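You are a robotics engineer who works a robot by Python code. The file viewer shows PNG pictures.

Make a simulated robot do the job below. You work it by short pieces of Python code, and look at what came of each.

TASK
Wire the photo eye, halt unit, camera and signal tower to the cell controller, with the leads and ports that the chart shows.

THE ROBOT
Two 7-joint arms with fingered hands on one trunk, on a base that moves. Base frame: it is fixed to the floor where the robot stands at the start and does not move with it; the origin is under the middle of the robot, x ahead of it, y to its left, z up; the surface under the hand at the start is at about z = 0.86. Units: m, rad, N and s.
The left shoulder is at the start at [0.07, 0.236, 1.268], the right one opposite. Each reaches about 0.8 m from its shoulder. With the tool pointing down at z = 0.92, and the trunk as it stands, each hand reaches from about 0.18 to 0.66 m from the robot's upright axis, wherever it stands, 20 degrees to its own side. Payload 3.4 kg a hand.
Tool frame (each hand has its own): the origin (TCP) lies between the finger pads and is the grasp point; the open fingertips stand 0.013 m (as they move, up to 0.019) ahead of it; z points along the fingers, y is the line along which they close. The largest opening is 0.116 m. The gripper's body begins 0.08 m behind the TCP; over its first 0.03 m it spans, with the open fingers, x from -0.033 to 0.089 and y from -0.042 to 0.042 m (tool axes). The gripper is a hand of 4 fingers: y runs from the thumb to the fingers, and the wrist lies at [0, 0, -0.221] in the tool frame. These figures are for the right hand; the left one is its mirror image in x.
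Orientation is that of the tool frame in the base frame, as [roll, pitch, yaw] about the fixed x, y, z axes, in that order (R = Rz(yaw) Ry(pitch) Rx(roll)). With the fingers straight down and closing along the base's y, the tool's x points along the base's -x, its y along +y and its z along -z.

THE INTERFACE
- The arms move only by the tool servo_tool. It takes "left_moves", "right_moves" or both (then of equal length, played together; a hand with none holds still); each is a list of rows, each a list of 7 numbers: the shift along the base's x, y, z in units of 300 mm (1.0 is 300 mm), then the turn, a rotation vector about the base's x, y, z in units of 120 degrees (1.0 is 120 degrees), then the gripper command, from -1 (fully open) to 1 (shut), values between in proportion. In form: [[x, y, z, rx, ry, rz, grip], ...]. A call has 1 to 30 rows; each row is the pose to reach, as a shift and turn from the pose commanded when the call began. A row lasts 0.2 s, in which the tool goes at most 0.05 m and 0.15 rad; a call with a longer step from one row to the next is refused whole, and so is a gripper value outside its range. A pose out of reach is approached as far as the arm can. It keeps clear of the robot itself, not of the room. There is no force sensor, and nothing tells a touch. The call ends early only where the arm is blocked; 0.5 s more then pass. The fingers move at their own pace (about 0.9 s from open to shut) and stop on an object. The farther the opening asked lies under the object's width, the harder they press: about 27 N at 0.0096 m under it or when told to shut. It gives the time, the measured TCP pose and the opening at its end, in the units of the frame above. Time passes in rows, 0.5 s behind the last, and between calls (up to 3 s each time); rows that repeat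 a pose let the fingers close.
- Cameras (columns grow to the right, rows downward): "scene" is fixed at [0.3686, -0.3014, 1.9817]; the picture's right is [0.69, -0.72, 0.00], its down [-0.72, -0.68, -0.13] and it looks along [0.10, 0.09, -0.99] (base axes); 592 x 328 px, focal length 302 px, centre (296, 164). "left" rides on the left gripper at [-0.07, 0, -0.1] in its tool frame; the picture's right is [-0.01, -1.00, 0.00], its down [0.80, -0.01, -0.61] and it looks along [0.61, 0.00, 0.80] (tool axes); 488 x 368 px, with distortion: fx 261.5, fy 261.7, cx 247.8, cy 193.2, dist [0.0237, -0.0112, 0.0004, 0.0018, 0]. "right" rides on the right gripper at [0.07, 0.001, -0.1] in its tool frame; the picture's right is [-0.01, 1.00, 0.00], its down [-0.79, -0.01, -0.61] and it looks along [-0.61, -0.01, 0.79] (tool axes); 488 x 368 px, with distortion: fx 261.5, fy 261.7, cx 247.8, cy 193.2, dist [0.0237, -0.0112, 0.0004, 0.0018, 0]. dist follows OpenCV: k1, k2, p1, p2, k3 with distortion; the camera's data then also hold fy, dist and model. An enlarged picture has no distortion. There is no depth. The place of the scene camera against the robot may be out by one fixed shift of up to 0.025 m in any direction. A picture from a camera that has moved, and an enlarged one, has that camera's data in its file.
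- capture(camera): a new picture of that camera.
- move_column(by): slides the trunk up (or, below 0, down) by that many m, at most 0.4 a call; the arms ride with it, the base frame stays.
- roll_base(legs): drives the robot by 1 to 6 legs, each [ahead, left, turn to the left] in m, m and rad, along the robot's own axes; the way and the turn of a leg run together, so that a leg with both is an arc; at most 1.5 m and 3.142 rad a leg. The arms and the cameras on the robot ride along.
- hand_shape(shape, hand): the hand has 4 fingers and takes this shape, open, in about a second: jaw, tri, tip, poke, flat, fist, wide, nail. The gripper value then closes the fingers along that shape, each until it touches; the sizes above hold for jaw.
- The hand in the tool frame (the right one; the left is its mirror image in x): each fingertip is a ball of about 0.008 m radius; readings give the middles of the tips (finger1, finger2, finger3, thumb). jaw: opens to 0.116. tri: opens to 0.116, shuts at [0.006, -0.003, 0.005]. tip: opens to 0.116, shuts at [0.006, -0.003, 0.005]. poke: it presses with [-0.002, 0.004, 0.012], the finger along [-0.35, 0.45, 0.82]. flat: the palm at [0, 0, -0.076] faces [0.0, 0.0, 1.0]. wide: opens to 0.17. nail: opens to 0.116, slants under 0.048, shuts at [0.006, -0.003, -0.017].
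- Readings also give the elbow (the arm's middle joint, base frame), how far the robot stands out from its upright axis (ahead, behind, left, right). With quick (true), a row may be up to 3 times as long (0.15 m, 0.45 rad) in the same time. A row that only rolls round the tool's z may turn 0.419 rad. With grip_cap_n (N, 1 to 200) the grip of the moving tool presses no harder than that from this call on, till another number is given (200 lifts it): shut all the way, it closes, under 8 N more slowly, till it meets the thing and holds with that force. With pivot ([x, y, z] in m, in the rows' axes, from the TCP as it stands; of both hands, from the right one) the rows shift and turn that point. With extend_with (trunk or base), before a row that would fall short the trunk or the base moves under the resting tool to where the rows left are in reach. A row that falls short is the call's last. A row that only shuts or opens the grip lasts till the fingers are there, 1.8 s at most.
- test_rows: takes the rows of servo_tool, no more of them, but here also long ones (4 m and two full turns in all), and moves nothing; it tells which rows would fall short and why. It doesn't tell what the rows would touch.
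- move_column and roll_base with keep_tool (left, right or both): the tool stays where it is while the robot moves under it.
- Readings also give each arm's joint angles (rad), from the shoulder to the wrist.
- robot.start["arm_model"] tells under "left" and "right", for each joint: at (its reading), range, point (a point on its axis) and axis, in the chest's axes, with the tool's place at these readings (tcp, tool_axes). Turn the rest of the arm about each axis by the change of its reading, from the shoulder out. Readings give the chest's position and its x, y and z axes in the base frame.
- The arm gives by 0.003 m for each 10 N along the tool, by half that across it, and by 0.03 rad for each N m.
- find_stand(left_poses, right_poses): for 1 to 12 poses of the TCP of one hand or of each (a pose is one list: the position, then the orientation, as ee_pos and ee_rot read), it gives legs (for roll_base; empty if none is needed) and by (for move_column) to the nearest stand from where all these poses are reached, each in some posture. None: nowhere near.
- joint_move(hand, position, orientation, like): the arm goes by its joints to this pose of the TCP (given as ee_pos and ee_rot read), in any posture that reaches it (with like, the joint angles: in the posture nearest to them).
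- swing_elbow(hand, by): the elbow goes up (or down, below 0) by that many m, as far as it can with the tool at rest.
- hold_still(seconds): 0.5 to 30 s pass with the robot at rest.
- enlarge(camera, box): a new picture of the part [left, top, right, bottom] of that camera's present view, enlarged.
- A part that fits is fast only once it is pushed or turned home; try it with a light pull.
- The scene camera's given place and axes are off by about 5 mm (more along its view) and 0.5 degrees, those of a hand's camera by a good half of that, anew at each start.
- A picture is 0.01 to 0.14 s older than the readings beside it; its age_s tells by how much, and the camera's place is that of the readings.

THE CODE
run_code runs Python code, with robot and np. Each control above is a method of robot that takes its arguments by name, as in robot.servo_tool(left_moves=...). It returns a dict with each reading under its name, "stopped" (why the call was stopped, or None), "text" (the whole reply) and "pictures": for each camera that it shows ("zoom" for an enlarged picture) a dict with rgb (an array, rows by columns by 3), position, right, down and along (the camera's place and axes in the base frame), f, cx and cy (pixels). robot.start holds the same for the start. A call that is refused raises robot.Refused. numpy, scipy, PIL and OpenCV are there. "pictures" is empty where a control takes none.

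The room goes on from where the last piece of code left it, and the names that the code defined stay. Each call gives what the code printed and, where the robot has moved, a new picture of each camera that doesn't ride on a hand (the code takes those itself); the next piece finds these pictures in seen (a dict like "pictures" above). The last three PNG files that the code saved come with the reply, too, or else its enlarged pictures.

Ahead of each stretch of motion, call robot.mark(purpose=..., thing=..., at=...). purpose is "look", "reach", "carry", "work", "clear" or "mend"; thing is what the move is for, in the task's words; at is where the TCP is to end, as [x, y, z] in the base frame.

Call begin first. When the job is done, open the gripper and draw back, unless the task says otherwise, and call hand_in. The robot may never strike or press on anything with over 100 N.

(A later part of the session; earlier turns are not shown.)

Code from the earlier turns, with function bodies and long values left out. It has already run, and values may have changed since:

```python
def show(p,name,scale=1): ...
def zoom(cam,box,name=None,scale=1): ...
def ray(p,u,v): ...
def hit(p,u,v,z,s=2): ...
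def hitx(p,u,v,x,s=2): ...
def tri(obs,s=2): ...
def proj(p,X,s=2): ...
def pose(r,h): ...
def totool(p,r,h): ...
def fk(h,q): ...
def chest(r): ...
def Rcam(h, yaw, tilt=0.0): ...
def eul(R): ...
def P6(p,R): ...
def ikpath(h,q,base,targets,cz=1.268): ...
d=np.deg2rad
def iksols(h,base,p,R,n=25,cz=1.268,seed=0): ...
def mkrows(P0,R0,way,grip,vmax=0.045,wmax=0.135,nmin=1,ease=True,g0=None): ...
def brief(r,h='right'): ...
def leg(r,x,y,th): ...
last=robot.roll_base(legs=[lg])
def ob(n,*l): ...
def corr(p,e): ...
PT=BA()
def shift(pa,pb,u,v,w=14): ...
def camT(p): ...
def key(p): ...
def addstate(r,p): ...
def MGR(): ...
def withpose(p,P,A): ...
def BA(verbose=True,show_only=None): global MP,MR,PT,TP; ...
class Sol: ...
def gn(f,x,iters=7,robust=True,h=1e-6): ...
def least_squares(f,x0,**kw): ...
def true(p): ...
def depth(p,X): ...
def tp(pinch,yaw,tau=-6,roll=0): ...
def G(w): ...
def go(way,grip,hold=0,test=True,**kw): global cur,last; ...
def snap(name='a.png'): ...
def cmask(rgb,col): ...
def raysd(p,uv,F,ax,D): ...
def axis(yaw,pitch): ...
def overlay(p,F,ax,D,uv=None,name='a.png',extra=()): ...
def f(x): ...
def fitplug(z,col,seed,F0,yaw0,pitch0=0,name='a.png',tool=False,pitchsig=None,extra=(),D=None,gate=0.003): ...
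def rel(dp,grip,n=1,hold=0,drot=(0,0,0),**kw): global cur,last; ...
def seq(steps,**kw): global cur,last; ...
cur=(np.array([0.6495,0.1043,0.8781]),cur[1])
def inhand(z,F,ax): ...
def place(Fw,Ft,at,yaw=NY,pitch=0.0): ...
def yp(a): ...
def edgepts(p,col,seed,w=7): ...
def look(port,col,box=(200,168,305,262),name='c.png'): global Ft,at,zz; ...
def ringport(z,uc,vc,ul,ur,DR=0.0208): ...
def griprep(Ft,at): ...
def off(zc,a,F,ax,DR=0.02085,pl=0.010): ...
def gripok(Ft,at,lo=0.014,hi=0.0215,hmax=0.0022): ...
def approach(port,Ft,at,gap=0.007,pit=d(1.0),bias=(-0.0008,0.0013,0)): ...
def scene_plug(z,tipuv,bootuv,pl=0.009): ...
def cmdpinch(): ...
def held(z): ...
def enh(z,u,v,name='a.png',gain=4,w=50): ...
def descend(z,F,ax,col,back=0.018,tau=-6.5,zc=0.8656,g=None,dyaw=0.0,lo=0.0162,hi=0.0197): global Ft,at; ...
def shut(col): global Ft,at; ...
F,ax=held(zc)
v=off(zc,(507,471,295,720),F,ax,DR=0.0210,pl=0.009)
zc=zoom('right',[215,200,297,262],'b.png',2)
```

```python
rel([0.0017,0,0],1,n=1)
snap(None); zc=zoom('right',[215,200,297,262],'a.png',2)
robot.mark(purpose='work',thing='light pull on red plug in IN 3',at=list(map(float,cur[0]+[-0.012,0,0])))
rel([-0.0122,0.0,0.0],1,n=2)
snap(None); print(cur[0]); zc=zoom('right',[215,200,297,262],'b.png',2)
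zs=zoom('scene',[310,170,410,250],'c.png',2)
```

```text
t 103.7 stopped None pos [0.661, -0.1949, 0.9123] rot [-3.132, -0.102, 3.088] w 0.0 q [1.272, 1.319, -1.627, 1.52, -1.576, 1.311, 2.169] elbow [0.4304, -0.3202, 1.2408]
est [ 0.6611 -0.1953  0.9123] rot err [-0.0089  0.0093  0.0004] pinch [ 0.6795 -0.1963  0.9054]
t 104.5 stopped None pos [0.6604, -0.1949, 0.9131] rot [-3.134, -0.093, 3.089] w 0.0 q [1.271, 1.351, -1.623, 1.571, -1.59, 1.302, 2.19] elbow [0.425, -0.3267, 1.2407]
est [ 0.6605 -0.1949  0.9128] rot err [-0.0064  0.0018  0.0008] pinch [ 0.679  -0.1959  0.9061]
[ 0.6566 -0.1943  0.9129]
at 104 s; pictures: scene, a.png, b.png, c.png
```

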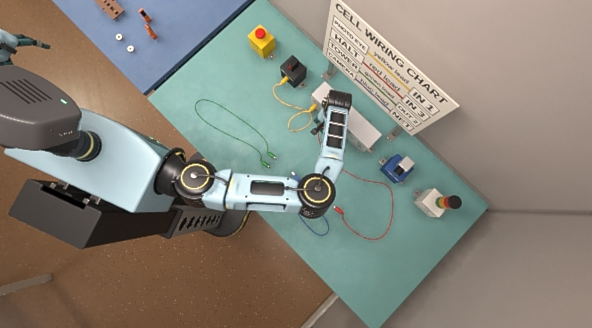

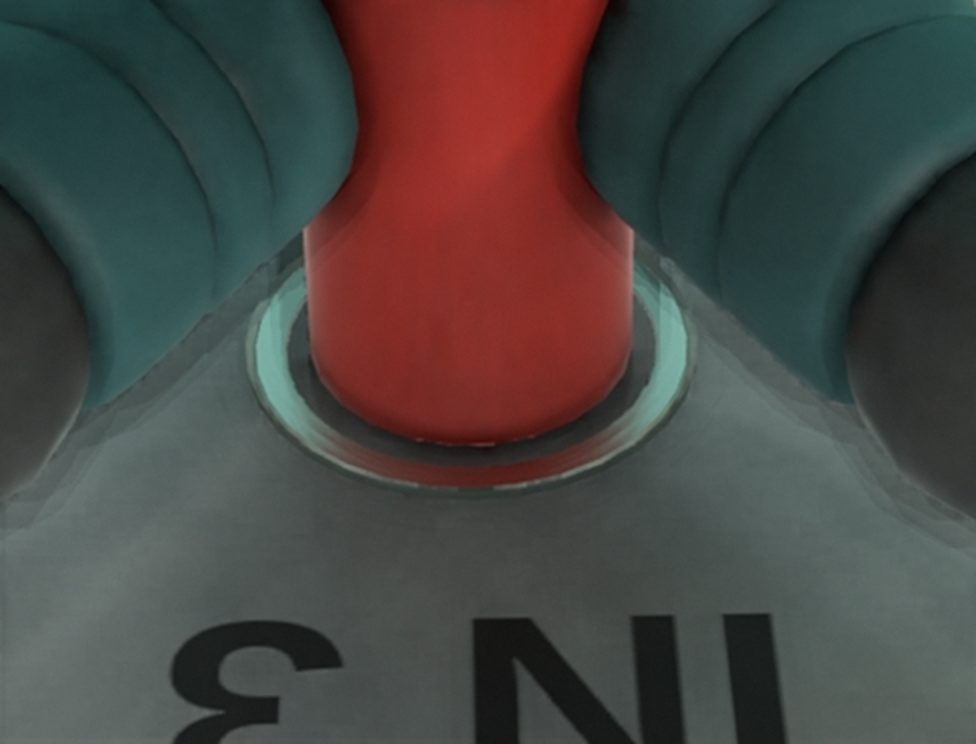

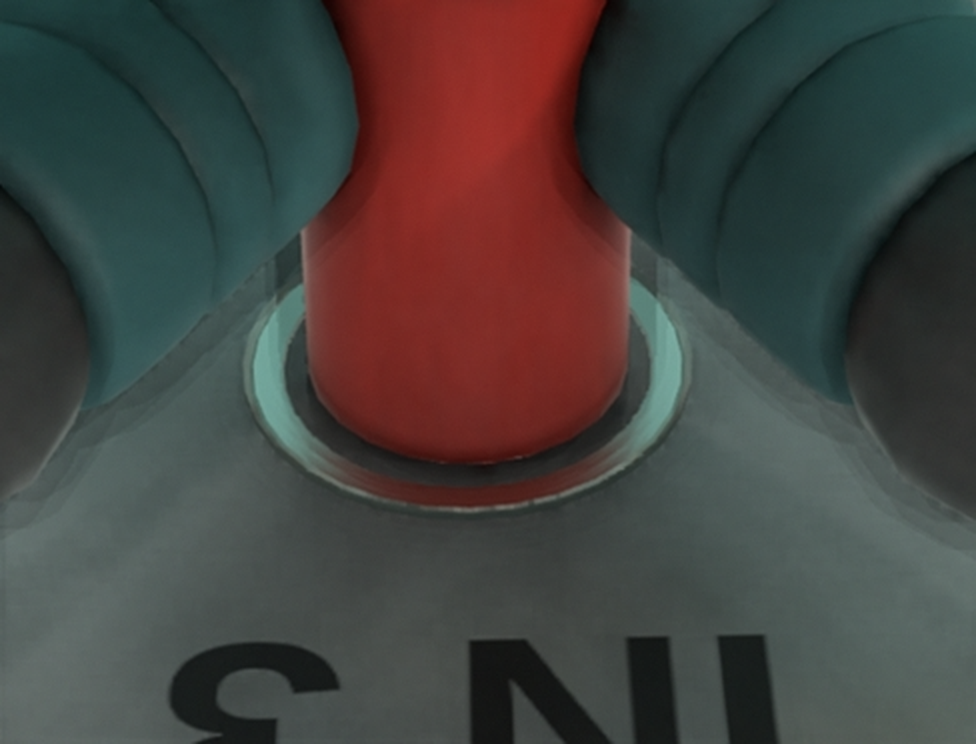

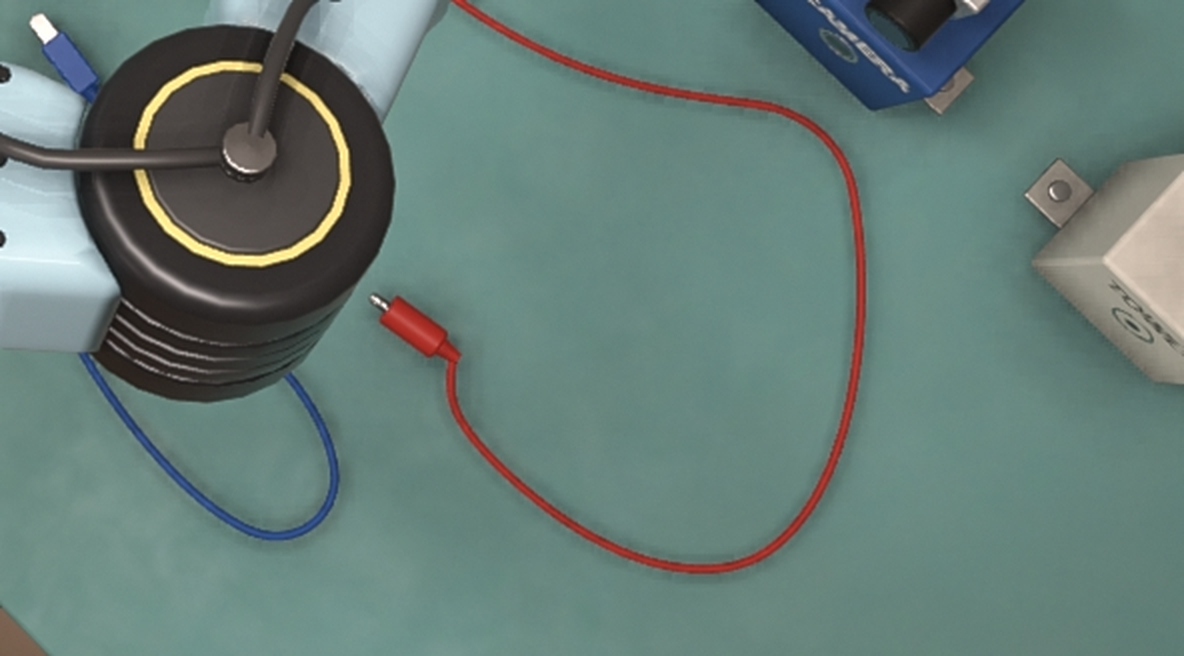

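```python
FR2,aR2=scene_plug(zs,(370,295),(457,359)); yw=np.rad2deg(yp(aR2)[0]); pin=FR2-aR2*0.018; print(FR2,yw)
G21=G(0.021)
robot.mark(purpose='clear',thing='red plug in IN 3',at=list(map(float,cur[0]+[-0.01,0,0.03])))
rel([0.002,-0.0003,0],G21,hold=1)
robot.mark(purpose='reach',thing='red lead, second plug',at=list(map(float,tp([pin[0],pin[1],0.868],yw,-10)[0])))
go([tp([0.668,-0.198,0.936],-1,-5.5),tp([0.585,-0.30,0.95],45,-8),tp([pin[0]+0.004,pin[1]+0.008,0.918],yw-3,-10),tp([pin[0],pin[1],0.890],yw,-10)],G21,vmax=0.04)
R36=snap(); z36=zoom('right',[185,125,320,245],'b.png',2)
F,ax=fitplug(z36,'red',None,FR2,d(yw),name='c.png',gate=0.004); Ft,at=inhand(z36,F,ax); griprep(Ft,at)
```

```text
len 0.047131042112898786
[ 0.4749 -0.4153  0.8675] 97.25730478284586
t 105.5 stopped None pos [0.6573, -0.1962, 0.9132] rot [-3.138, -0.092, 3.083] w 0.0209 q [1.267, 1.351, -1.623, 1.567, -1.587, 1.299, 2.194] elbow [0.424, -0.328, 1.2393]
t 109.9 stopped None pos [0.4817, -0.4507, 0.897] rot [-3.135, -0.175, -1.449] w 0.0206 q [1.304, 2.128, -1.948, 1.806, -1.784, 0.935, 0.003] elbow [0.2278, -0.3834, 1.2907]
15 rows; want [ 0.4794 -0.4509  0.8982]
est [ 0.4813 -0.4512  0.8965] rot err [-0.0004 -0.0069 -0.0043] pinch [ 0.4792 -0.4335  0.8883]
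front [ 0.4758 -0.415   0.8664] yaw 97.6 pitch 0.3 res 0.27 309 407
pinch 22.7 mm behind front; axis off: y 1.1, z(beyond tips) 22.3 mm; skew 0.6
at 110 s; pictures: scene, a.png, b.png, c.png
```

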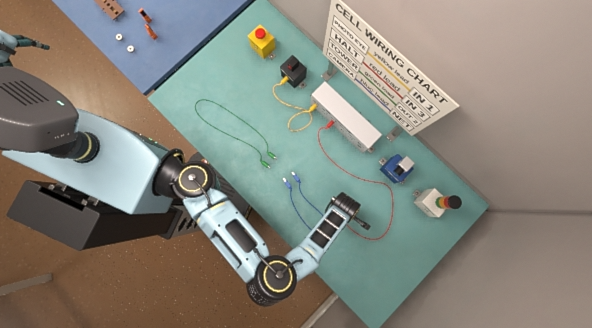

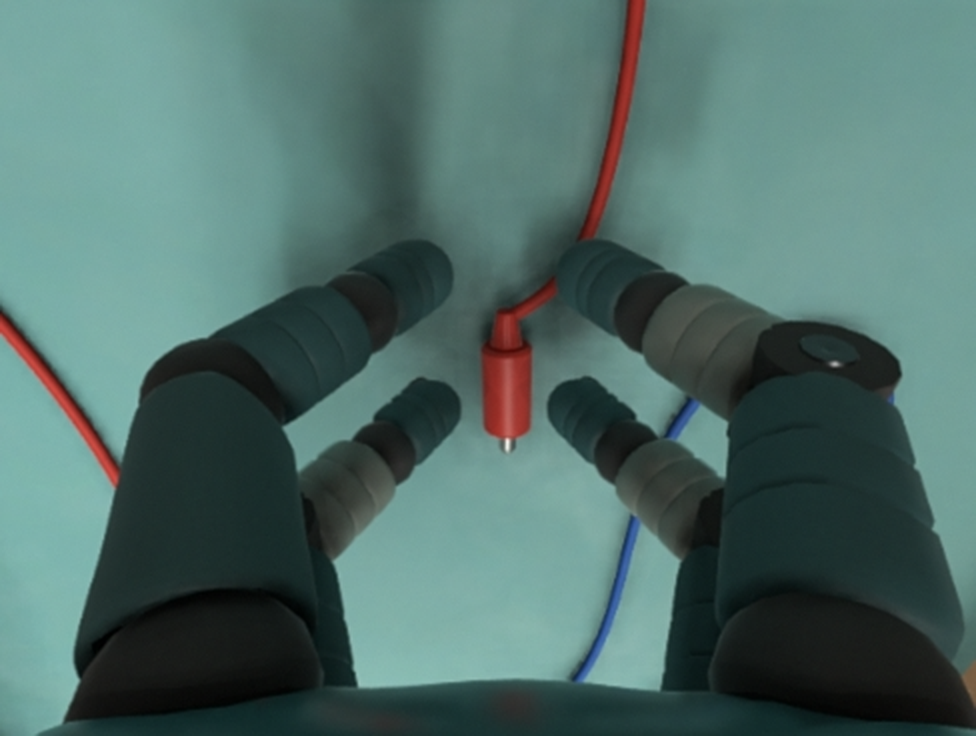

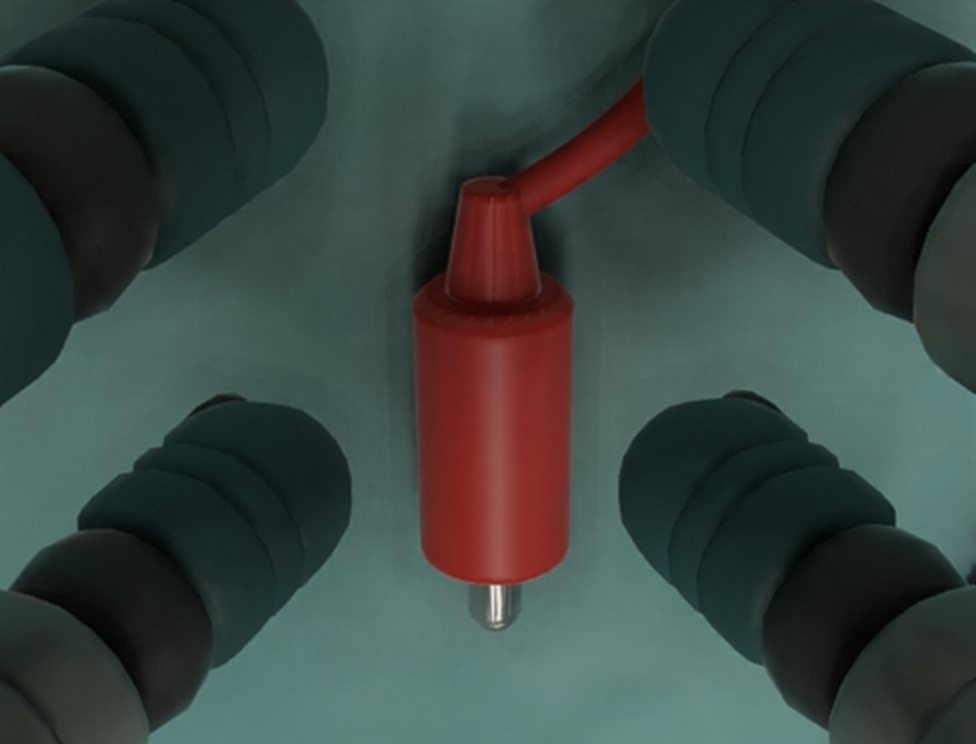

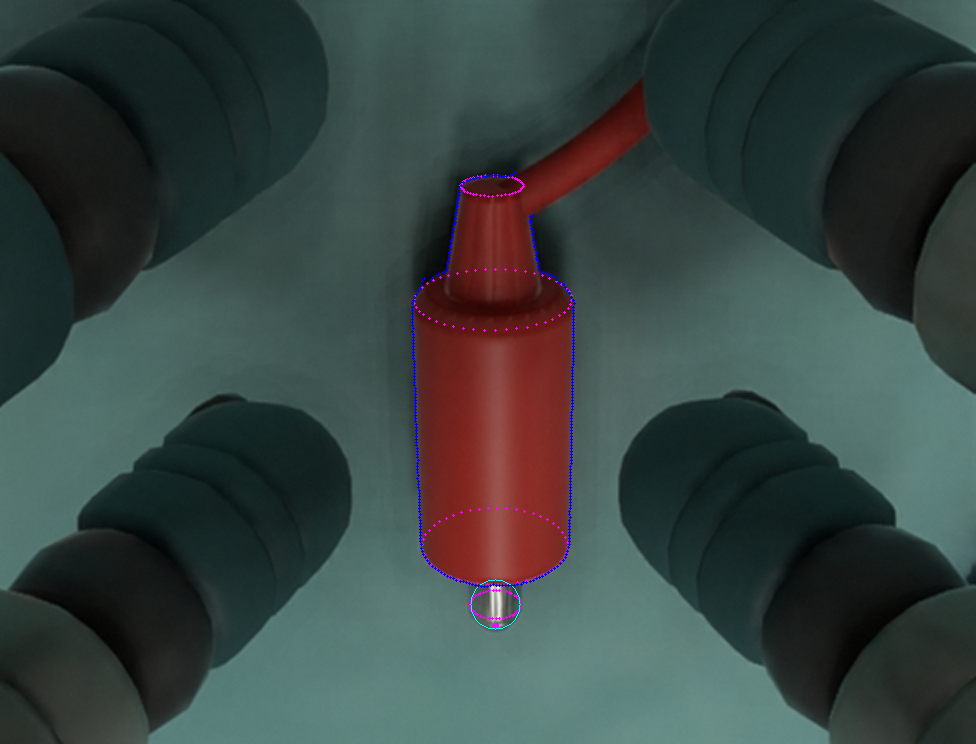

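```python
descend(z36,F,ax,'red',back=0.0165,tau=-10,g=G21,lo=0.0152,hi=0.0197)
```

```text
t 111.0 stopped None pos [0.4797, -0.4507, 0.8768] rot [-3.136, -0.178, -1.439] w 0.0209 q [1.3, 2.077, -2.009, 1.768, -1.791, 0.869, 0.021] elbow [0.2398, -0.3824, 1.2877]
4 rows; want [ 0.4794 -0.4488  0.8738]
est [ 0.4795 -0.4506  0.8769] rot err [-0.0018 -0.0063 -0.005 ] pinch [ 0.4772 -0.433   0.8686]
front [ 0.474  -0.4158  0.8665] yaw 97.7 pitch 0.5 res 0.37 348 453
pinch 17.8 mm behind front; axis off: y 0.9, z(beyond tips) 2.3 mm; skew 0.1
t 112.7 stopped None pos [0.4786, -0.4492, 0.8781] rot [-3.137, -0.172, -1.44] w 0.0022 q [1.3, 2.079, -2.011, 1.77, -1.789, 0.869, 0.021] elbow [0.2398, -0.3824, 1.2877]
est [ 0.478  -0.4487  0.8775] rot err [ 0.0022 -0.0044 -0.006 ] pinch [ 0.4757 -0.431   0.8693]
front [ 0.4733 -0.4151  0.868 ] yaw 96.5 pitch -0.6 res 0.37 286 423
pinch 16.3 mm behind front; axis off: y 0.6, z(beyond tips) 1.1 mm; skew -1.0
at 113 s; pictures: scene, a.png, b.png, c.png
```

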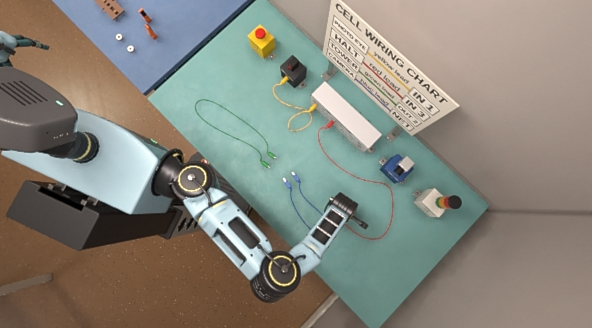

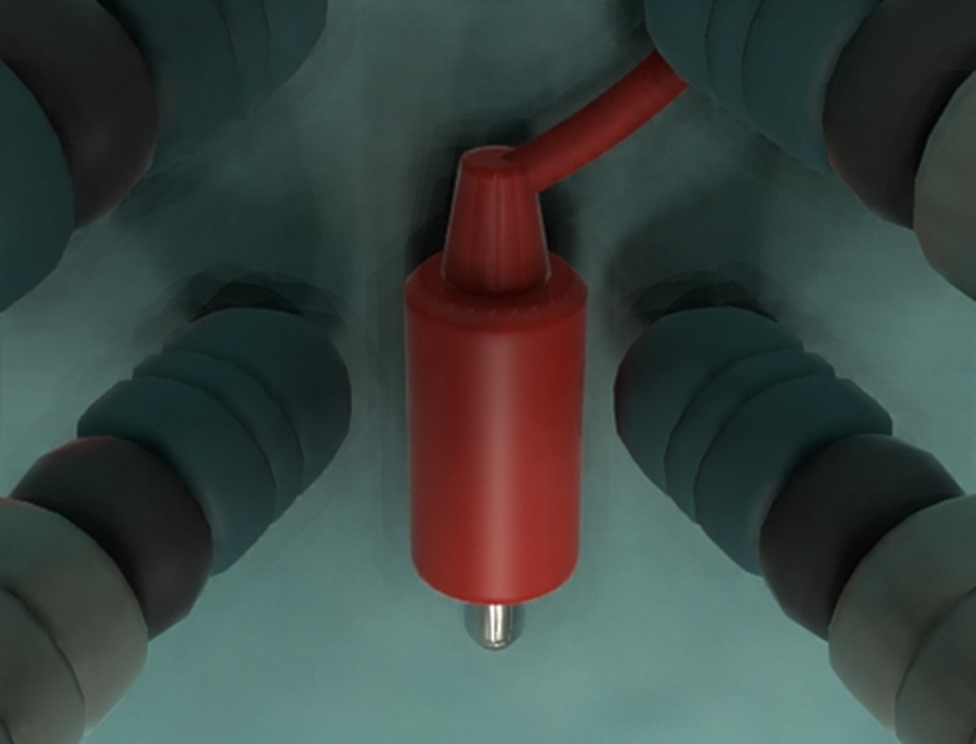

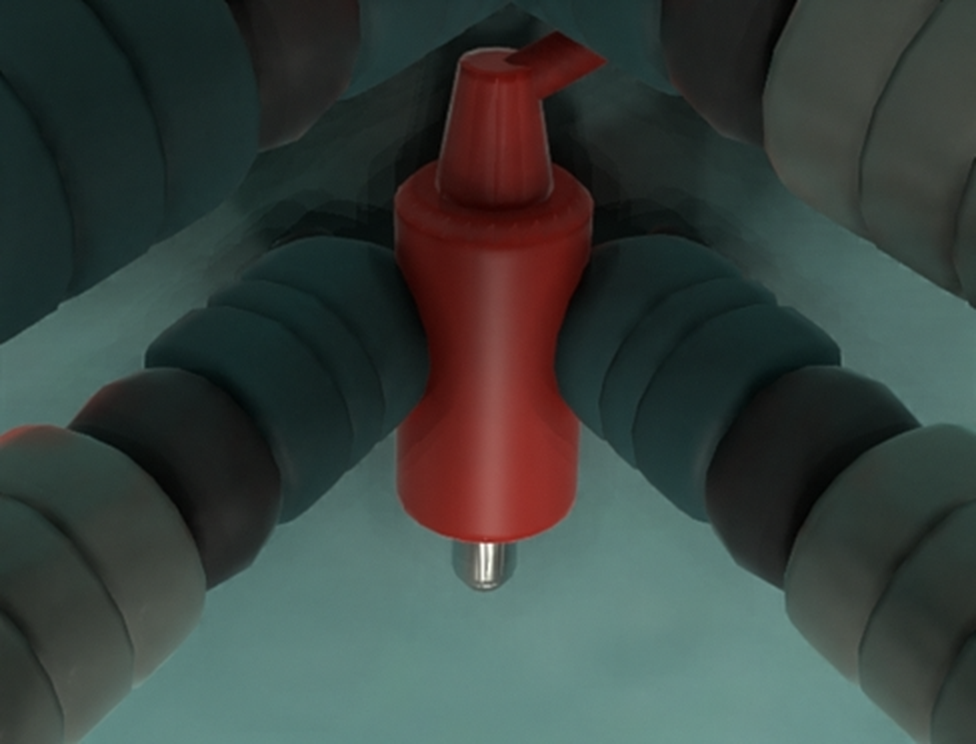

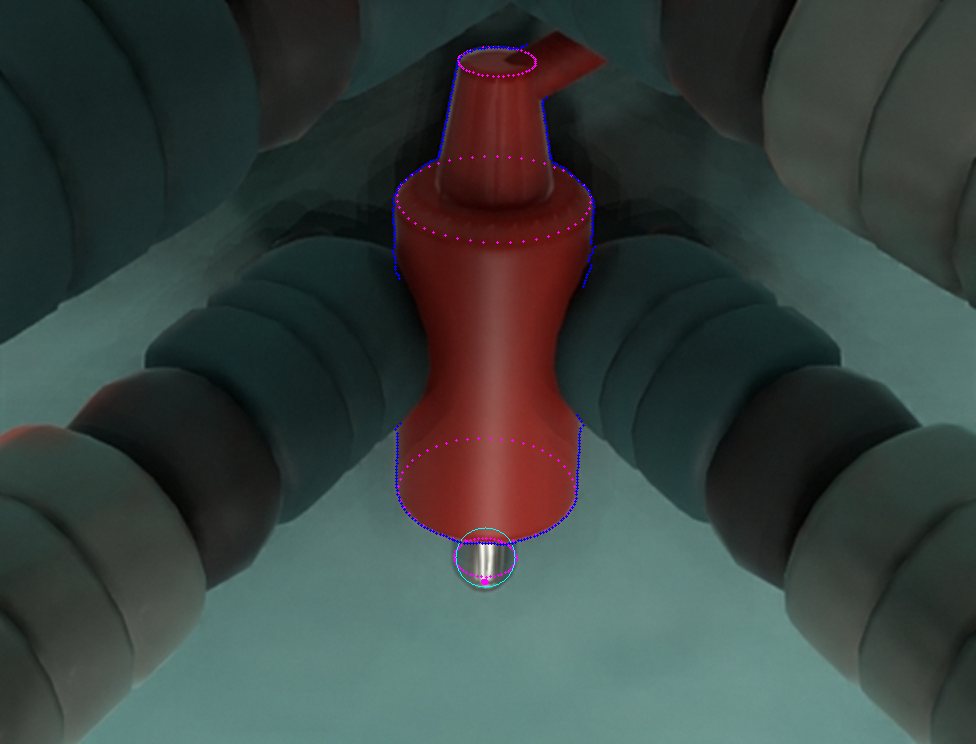

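```python
pn=cmdpinch(); Fg,ag=Ft.copy(),at.copy(); print(PT['halt'])
robot.mark(purpose='carry',thing='red lead to the halt unit',at=list(map(float,place(PT['halt'],Ft,at)[0])))
ap=approach('halt',Ft,at,pit=d(1.5),bias=(0.0,0.0015,0.0),gap=0.008)
go([tp(pn+[0.004,0.008,0.025],95,-10),tp([0.525,-0.27,0.94],82,-9),tp([0.54,-0.02,0.95],70,-9),tp([0.59,0.16,0.925],28,-8.5)]+ap,1,vmax=0.042)
F,ax=look('halt','red',(195,155,310,267)); griprep(Ft,at)
zc=zoom('right',[215,215,297,277],'b.png',2)
```

```text
[0.7062 0.2117 0.9053]
t 117.9 stopped None pos [0.6544, 0.2141, 0.913] rot [-3.136, -0.14, 3.133] w 0.0026 q [1.292, 0.134, -1.522, 0.805, -1.66, 1.461, 2.594] elbow [0.5055, -0.0291, 1.1962]
22 rows; want [0.6549 0.2135 0.9135]
est [0.6545 0.214  0.9128] rot err [-0.0053  0.0034 -0.0033] pinch [0.6726 0.2138 0.9052]
front [0.6894 0.2137 0.9035] yaw -1.0 pitch 2.5 res 0.48 270 421
in hand [-0.0358  0.0001  0.0044] [-0.9831 -0.0095 -0.1828] tip [0.6983 0.2136 0.9039] port [0.7062 0.2117 0.9053]
pinch 17.1 mm behind front; axis off: y 0.2, z(beyond tips) 2.5 mm; skew -0.5
at 118 s; pictures: scene, c.png, b.png
```

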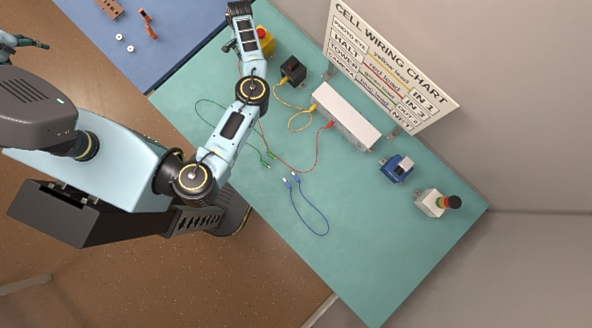

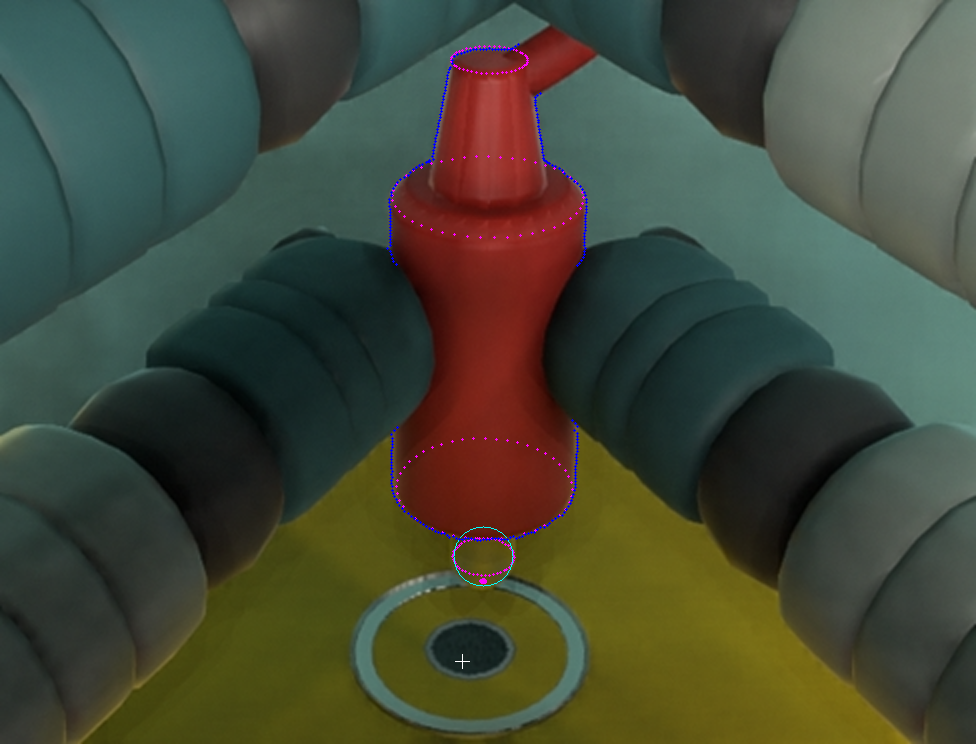

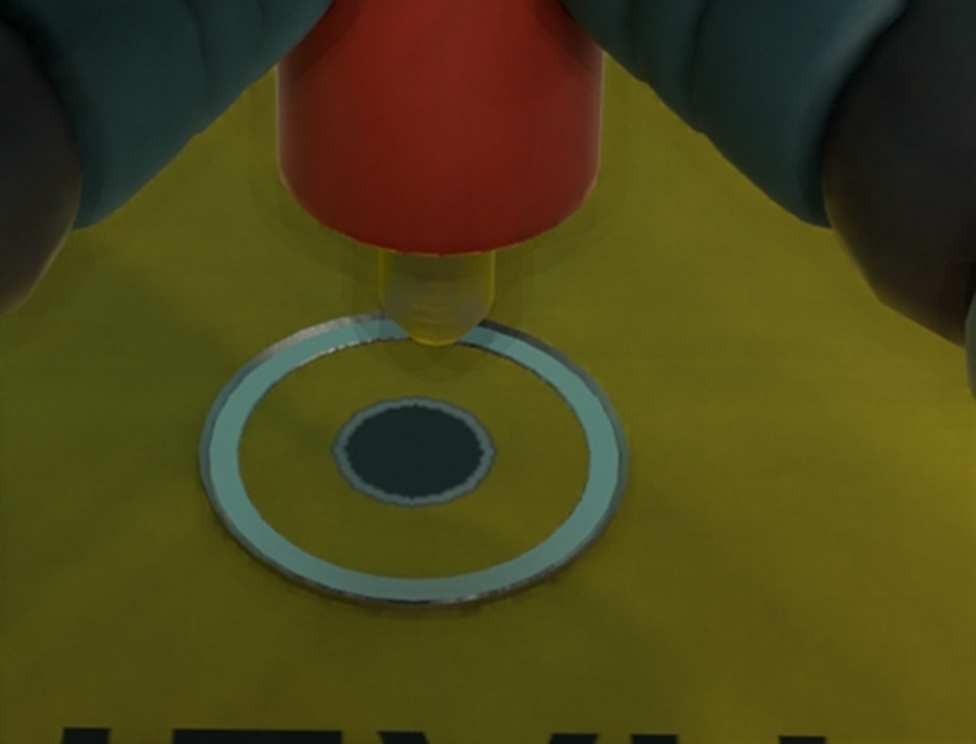

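```python
Ft=np.array([-0.0357,0.0001,0.0046]); at=np.array([-0.985,-0.0095,-0.172]); at/=np.linalg.norm(at); F,ax=held(zc)
v=off(zc,(414,451,198,628),F,ax,DR=0.0210,pl=0.009); ob('halt',('r',zc,414,451))
rel([v[0]-0.0025,v[1],v[2]],1,n=2)
snap(None); zc=zoom('right',[215,205,297,267],'b.png',2); enh(zc,436,470); zoom('right',[195,155,310,267],'c.png',2)
```

```text
port [0.7054 0.2124 0.9045] port-tip: gap 7.3 lat -1.1 up 0.9
t 119.4 stopped None pos [0.6598, 0.2116, 0.9136] rot [-3.136, -0.138, 3.133] w 0.0026 q [1.295, 0.127, -1.52, 0.777, -1.658, 1.463, 2.573] elbow [0.5054, -0.0278, 1.1968]
est [0.6597 0.2108 0.9133] rot err [-0.0051  0.0018 -0.003 ] pinch [0.6778 0.2106 0.9058]
at 119 s; pictures: scene, b.png, a.png, c.png
```

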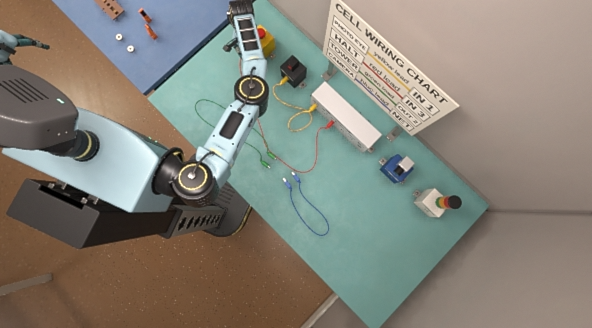

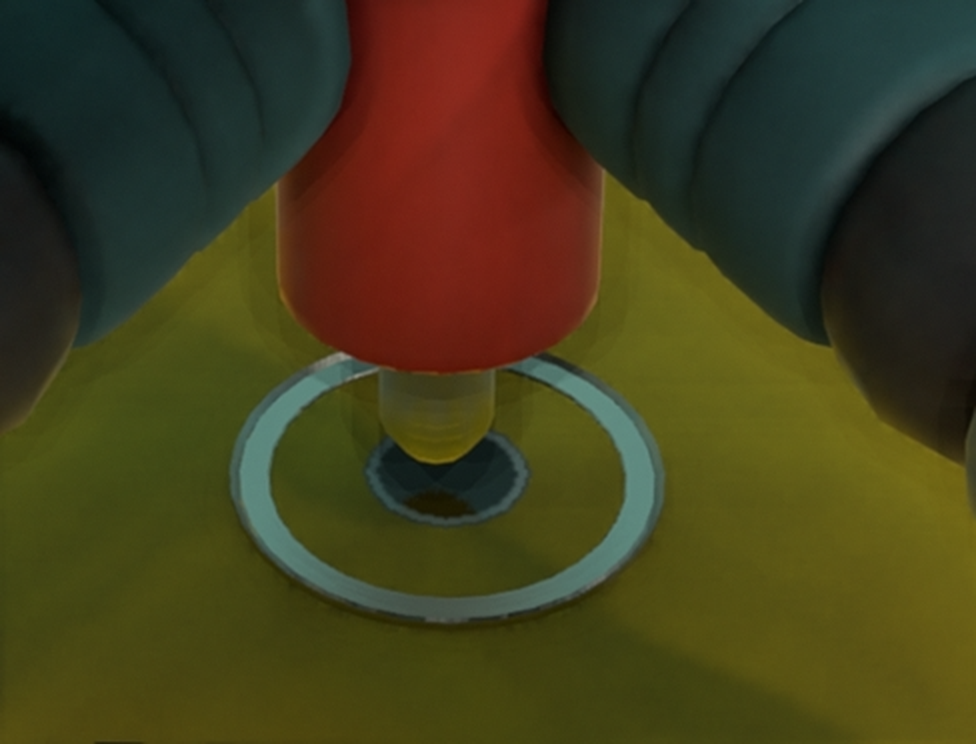

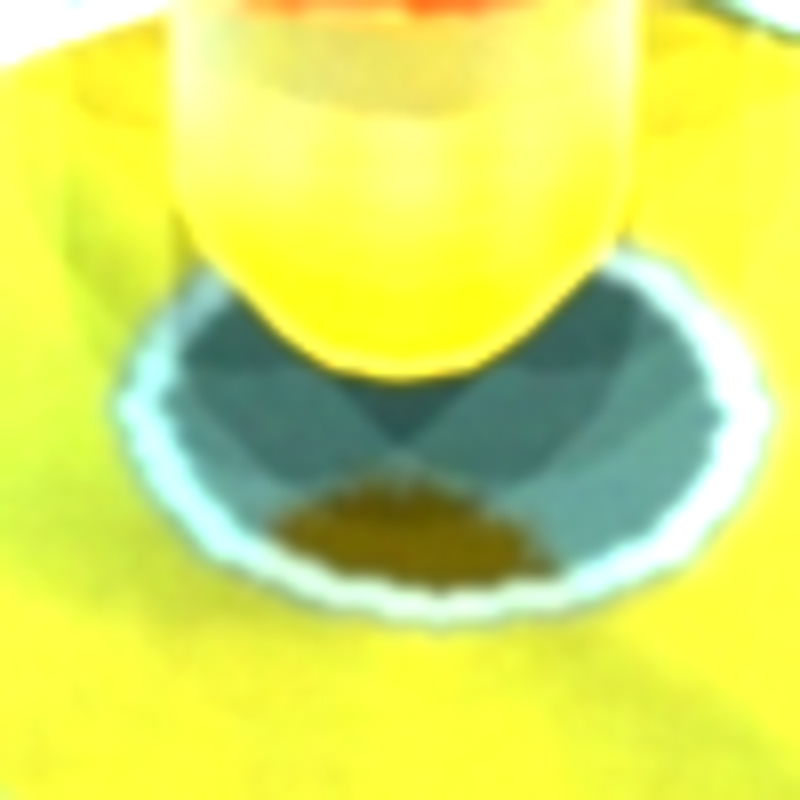

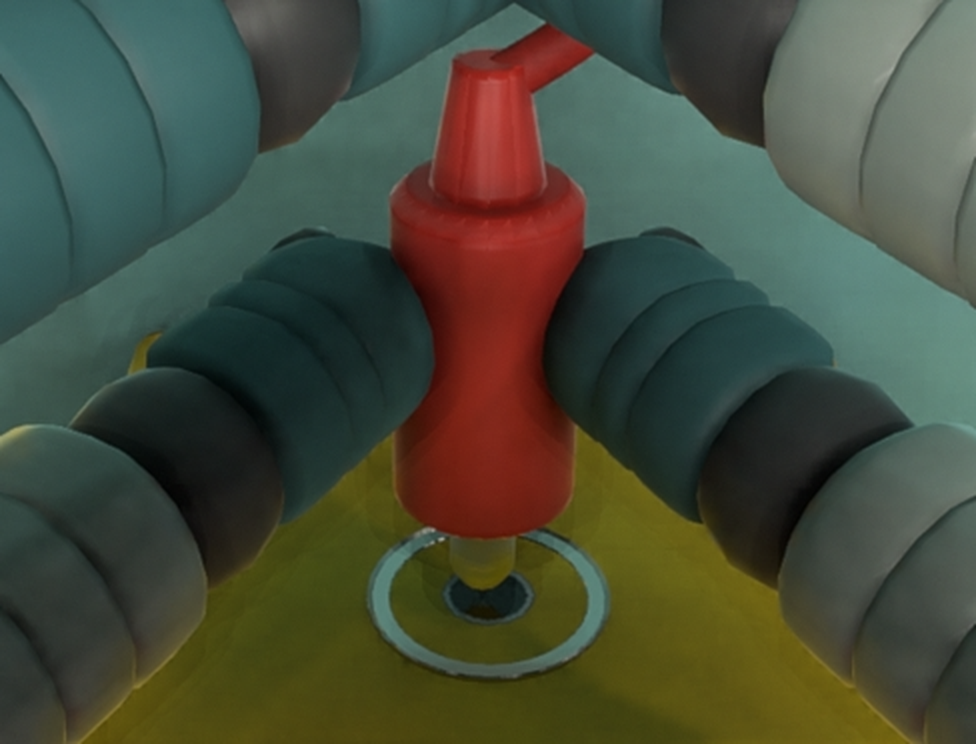

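```python
robot.mark(purpose='work',thing='press red plug into the halt unit',at=list(map(float,cur[0]+[0.011,0,0])))
seq([([0.0012,0.0005,-0.0002],1),([0.0037,0.0005,-0.0002],1)])
snap(None); zc=zoom('right',[215,205,297,267],'b.png',2)
```

```text
t 120.2 stopped None pos [0.6625, 0.2124, 0.9144] rot [-3.136, -0.14, 3.133] w 0.0024 q [1.297, 0.117, -1.518, 0.75, -1.656, 1.464, 2.557] elbow [0.5051, -0.0263, 1.1933]
est [0.6623 0.2124 0.9138] rot err [-0.0054  0.0039 -0.0025] pinch [0.6804 0.2122 0.9062]
at 120 s; pictures: scene, b.png
```

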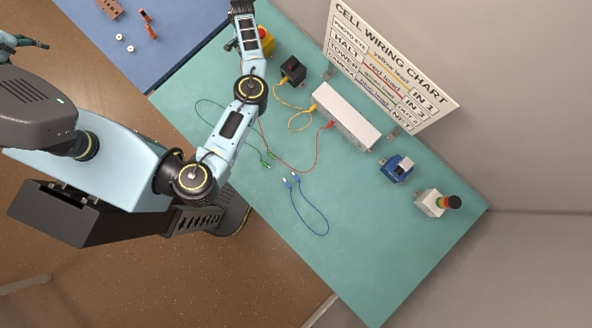

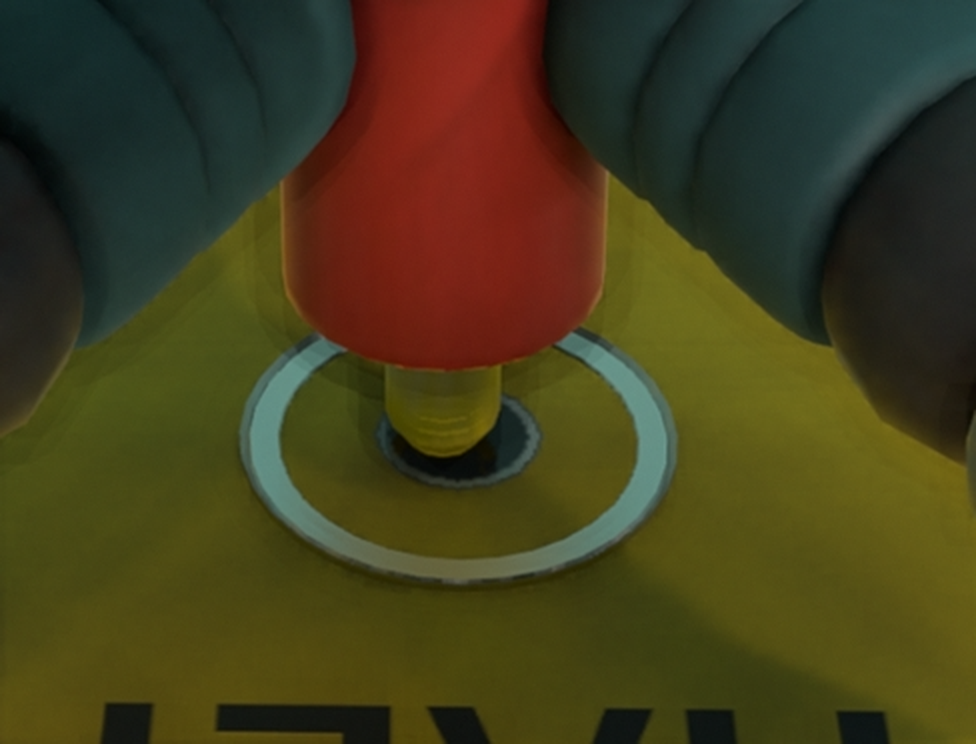

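```python
import inspect
p=snap(None)
z=zoom('right',[215,205,297,267],'a.png',2)
print(cur[0], last['right']['ee_pos'] if 'right' in last else list(last.keys()))
```

```text
est [0.6623 0.2124 0.9138] rot err [-0.0054  0.0039 -0.0025] pinch [0.6804 0.2122 0.9062]
[0.6633 0.2128 0.9142] ['stopped', 'text', 'clock', 'left_ee_pos', 'left_ee_rot', 'left_gripper_width', 'left_shape', 'left_fingertips', 'left_joint angles', 'left_elbow', 'right_ee_pos', 'right_ee_rot', 'right_gripper_width', 'right_shape', 'right_fingertips', 'right_joint angles', 'right_elbow', "right joints allow a turn about the tool's z of", 'trunk travel left (down, up)', 'robot x, y, heading', 'stands out', 'chest position', 'chest axes', 'pictures']
at 120 s; pictures: a.png
```

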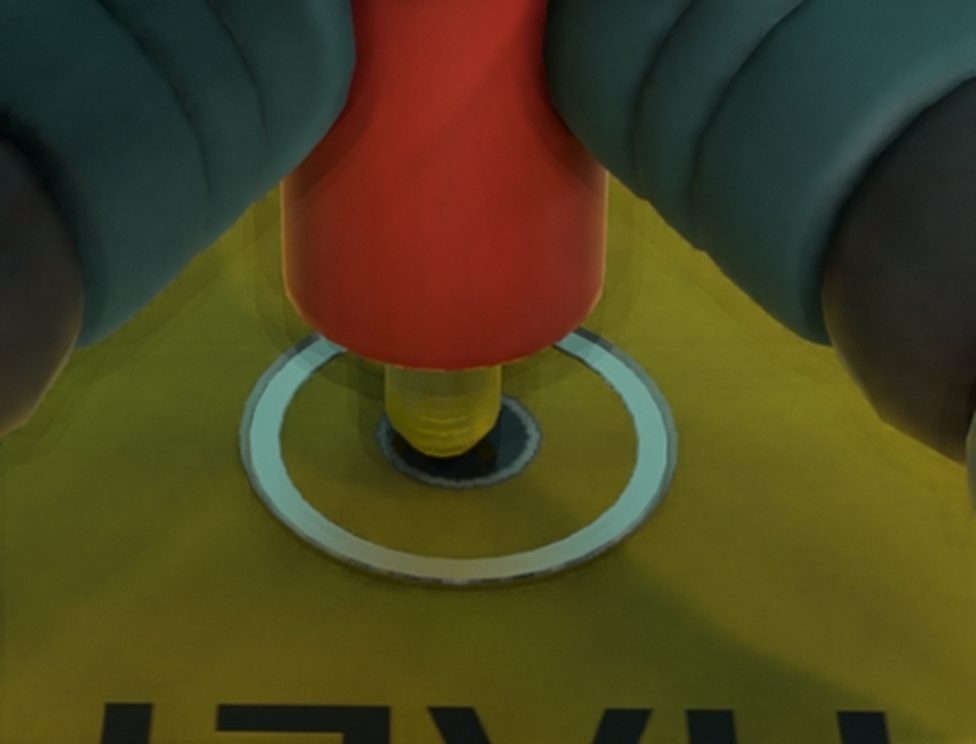

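```python
robot.mark(purpose='work',thing='red plug into the halt unit port',at=[0.677,0.2135,0.914])
seq([((0,0.0010,-0.0001),1),((0.0008,0.0010,-0.0002),1)])
p=snap(None)
z=zoom('right',[215,205,297,267],'a.png',2)
```

```text
t 120.9 stopped None pos [0.663, 0.2125, 0.9137] rot [-3.136, -0.14, 3.131] w 0.0024 q [1.297, 0.103, -1.518, 0.724, -1.656, 1.463, 2.546] elbow [0.5039, -0.019, 1.1987]
est [0.6632 0.2126 0.9136] rot err [-0.0049  0.0039 -0.0048] pinch [0.6813 0.2124 0.906 ]
at 121 s; pictures: scene, a.png
```

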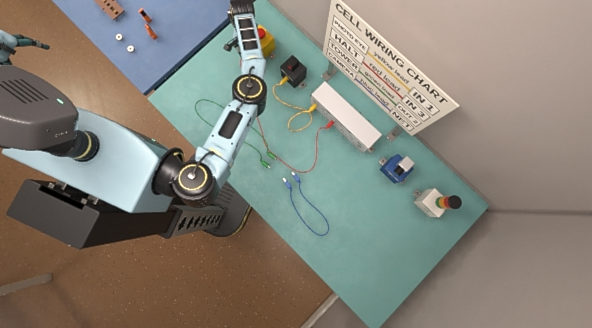

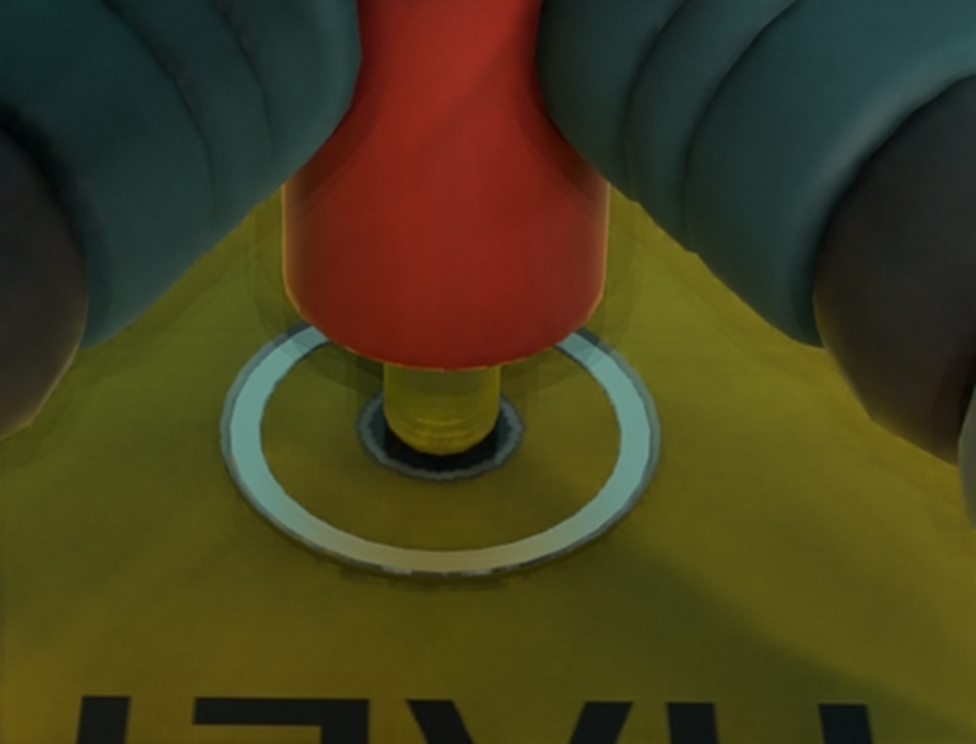

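```python
seq([((0.0015,0,-0.0001),1),((0.0032,-0.0001,-0.0003),1)])
p=snap(None)
z=zoom('right',[215,205,297,267],'a.png',2)
```

```text
t 121.7 stopped None pos [0.6649, 0.2123, 0.9143] rot [-3.136, -0.14, 3.133] w 0.0024 q [1.299, 0.093, -1.518, 0.7, -1.653, 1.464, 2.531] elbow [0.5035, -0.0203, 1.1964]
est [0.6651 0.2129 0.9147] rot err [-0.005   0.0046 -0.004 ] pinch [0.6833 0.2127 0.9071]
at 122 s; pictures: scene, a.png
```

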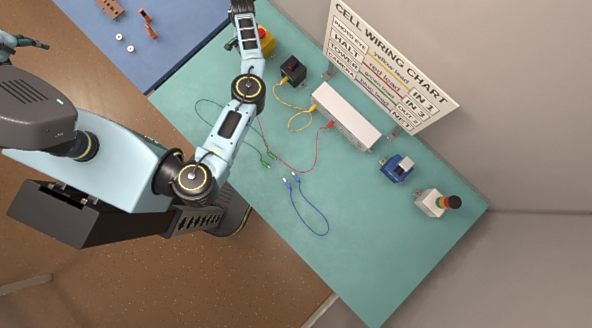

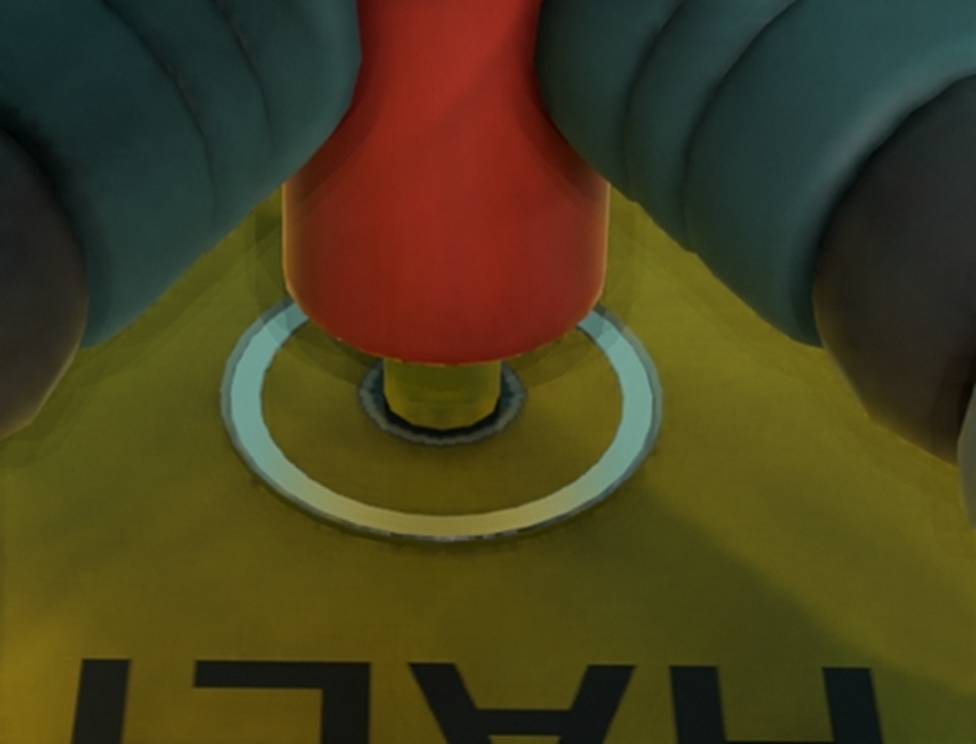

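```python
seq([((0.003,-0.0001,-0.0002),1),((0.006,-0.0001,-0.0004),1),((0.009,-0.0002,-0.0005),1),((0.012,-0.0003,-0.0006),1)])
p=snap(None)
print('lag',(cur[0]-np.array(last['right_ee_pos']))*1000)
z=zoom('right',[215,200,297,262],'a.png',2)
```

```text
t 122.9 stopped None pos [0.6732, 0.212, 0.9157] rot [-3.138, -0.145, 3.134] w 0.0024 q [1.304, 0.03, -1.511, 0.56, -1.646, 1.464, 2.452] elbow [0.4983, -0.0028, 1.1962]
est [0.6731 0.2128 0.9147] rot err [-0.0038  0.0081 -0.0031] pinch [0.6912 0.2126 0.907 ]
lag [ 6.0998  1.3724 -2.573 ]
at 123 s; pictures: scene, a.png
```

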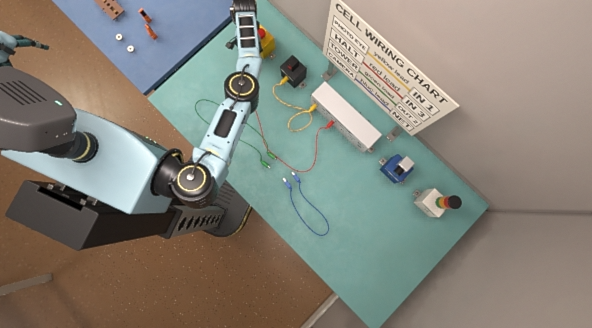

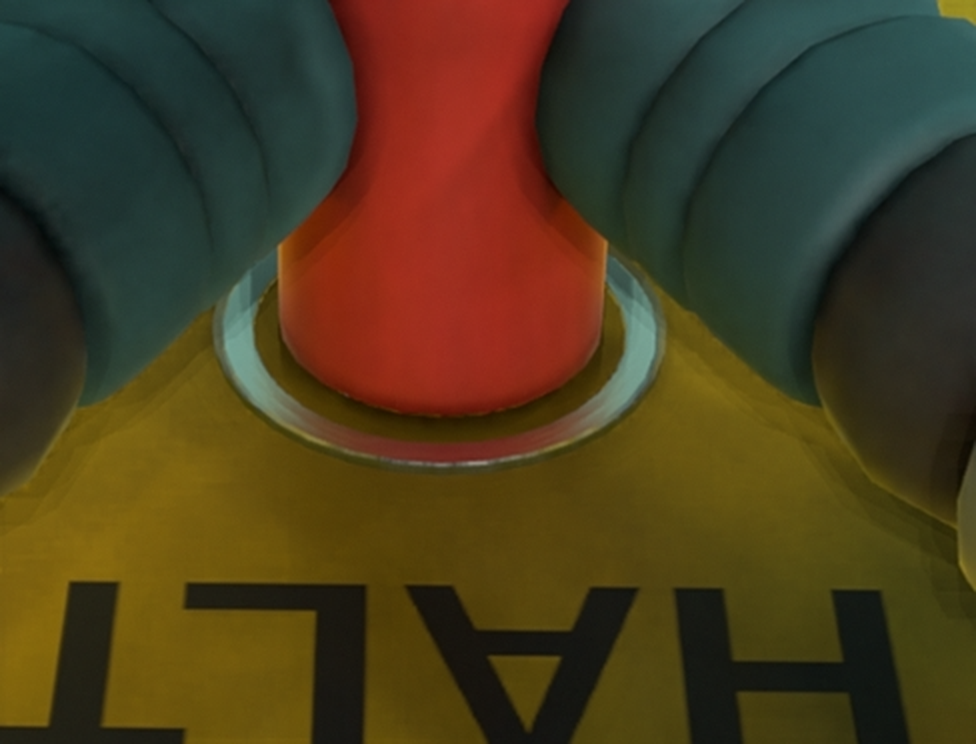

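```python
seq([((0.002,0,0),1)])
p=snap(None)
print('lag',(cur[0]-np.array(last['right_ee_pos']))*1000)
z=zoom('right',[215,200,297,262],'a.png',2)
```

```text
t 123.6 stopped None pos [0.6736, 0.2122, 0.9158] rot [-3.136, -0.147, 3.133] w 0.0024 q [1.304, 0.007, -1.511, 0.517, -1.644, 1.466, 2.431] elbow [0.4951, 0.0022, 1.2008]
est [0.6736 0.2127 0.915 ] rot err [-0.0053  0.01   -0.0033] pinch [0.6917 0.2126 0.9073]
lag [ 7.6998  1.1724 -2.673 ]
at 124 s; pictures: scene, a.png
```

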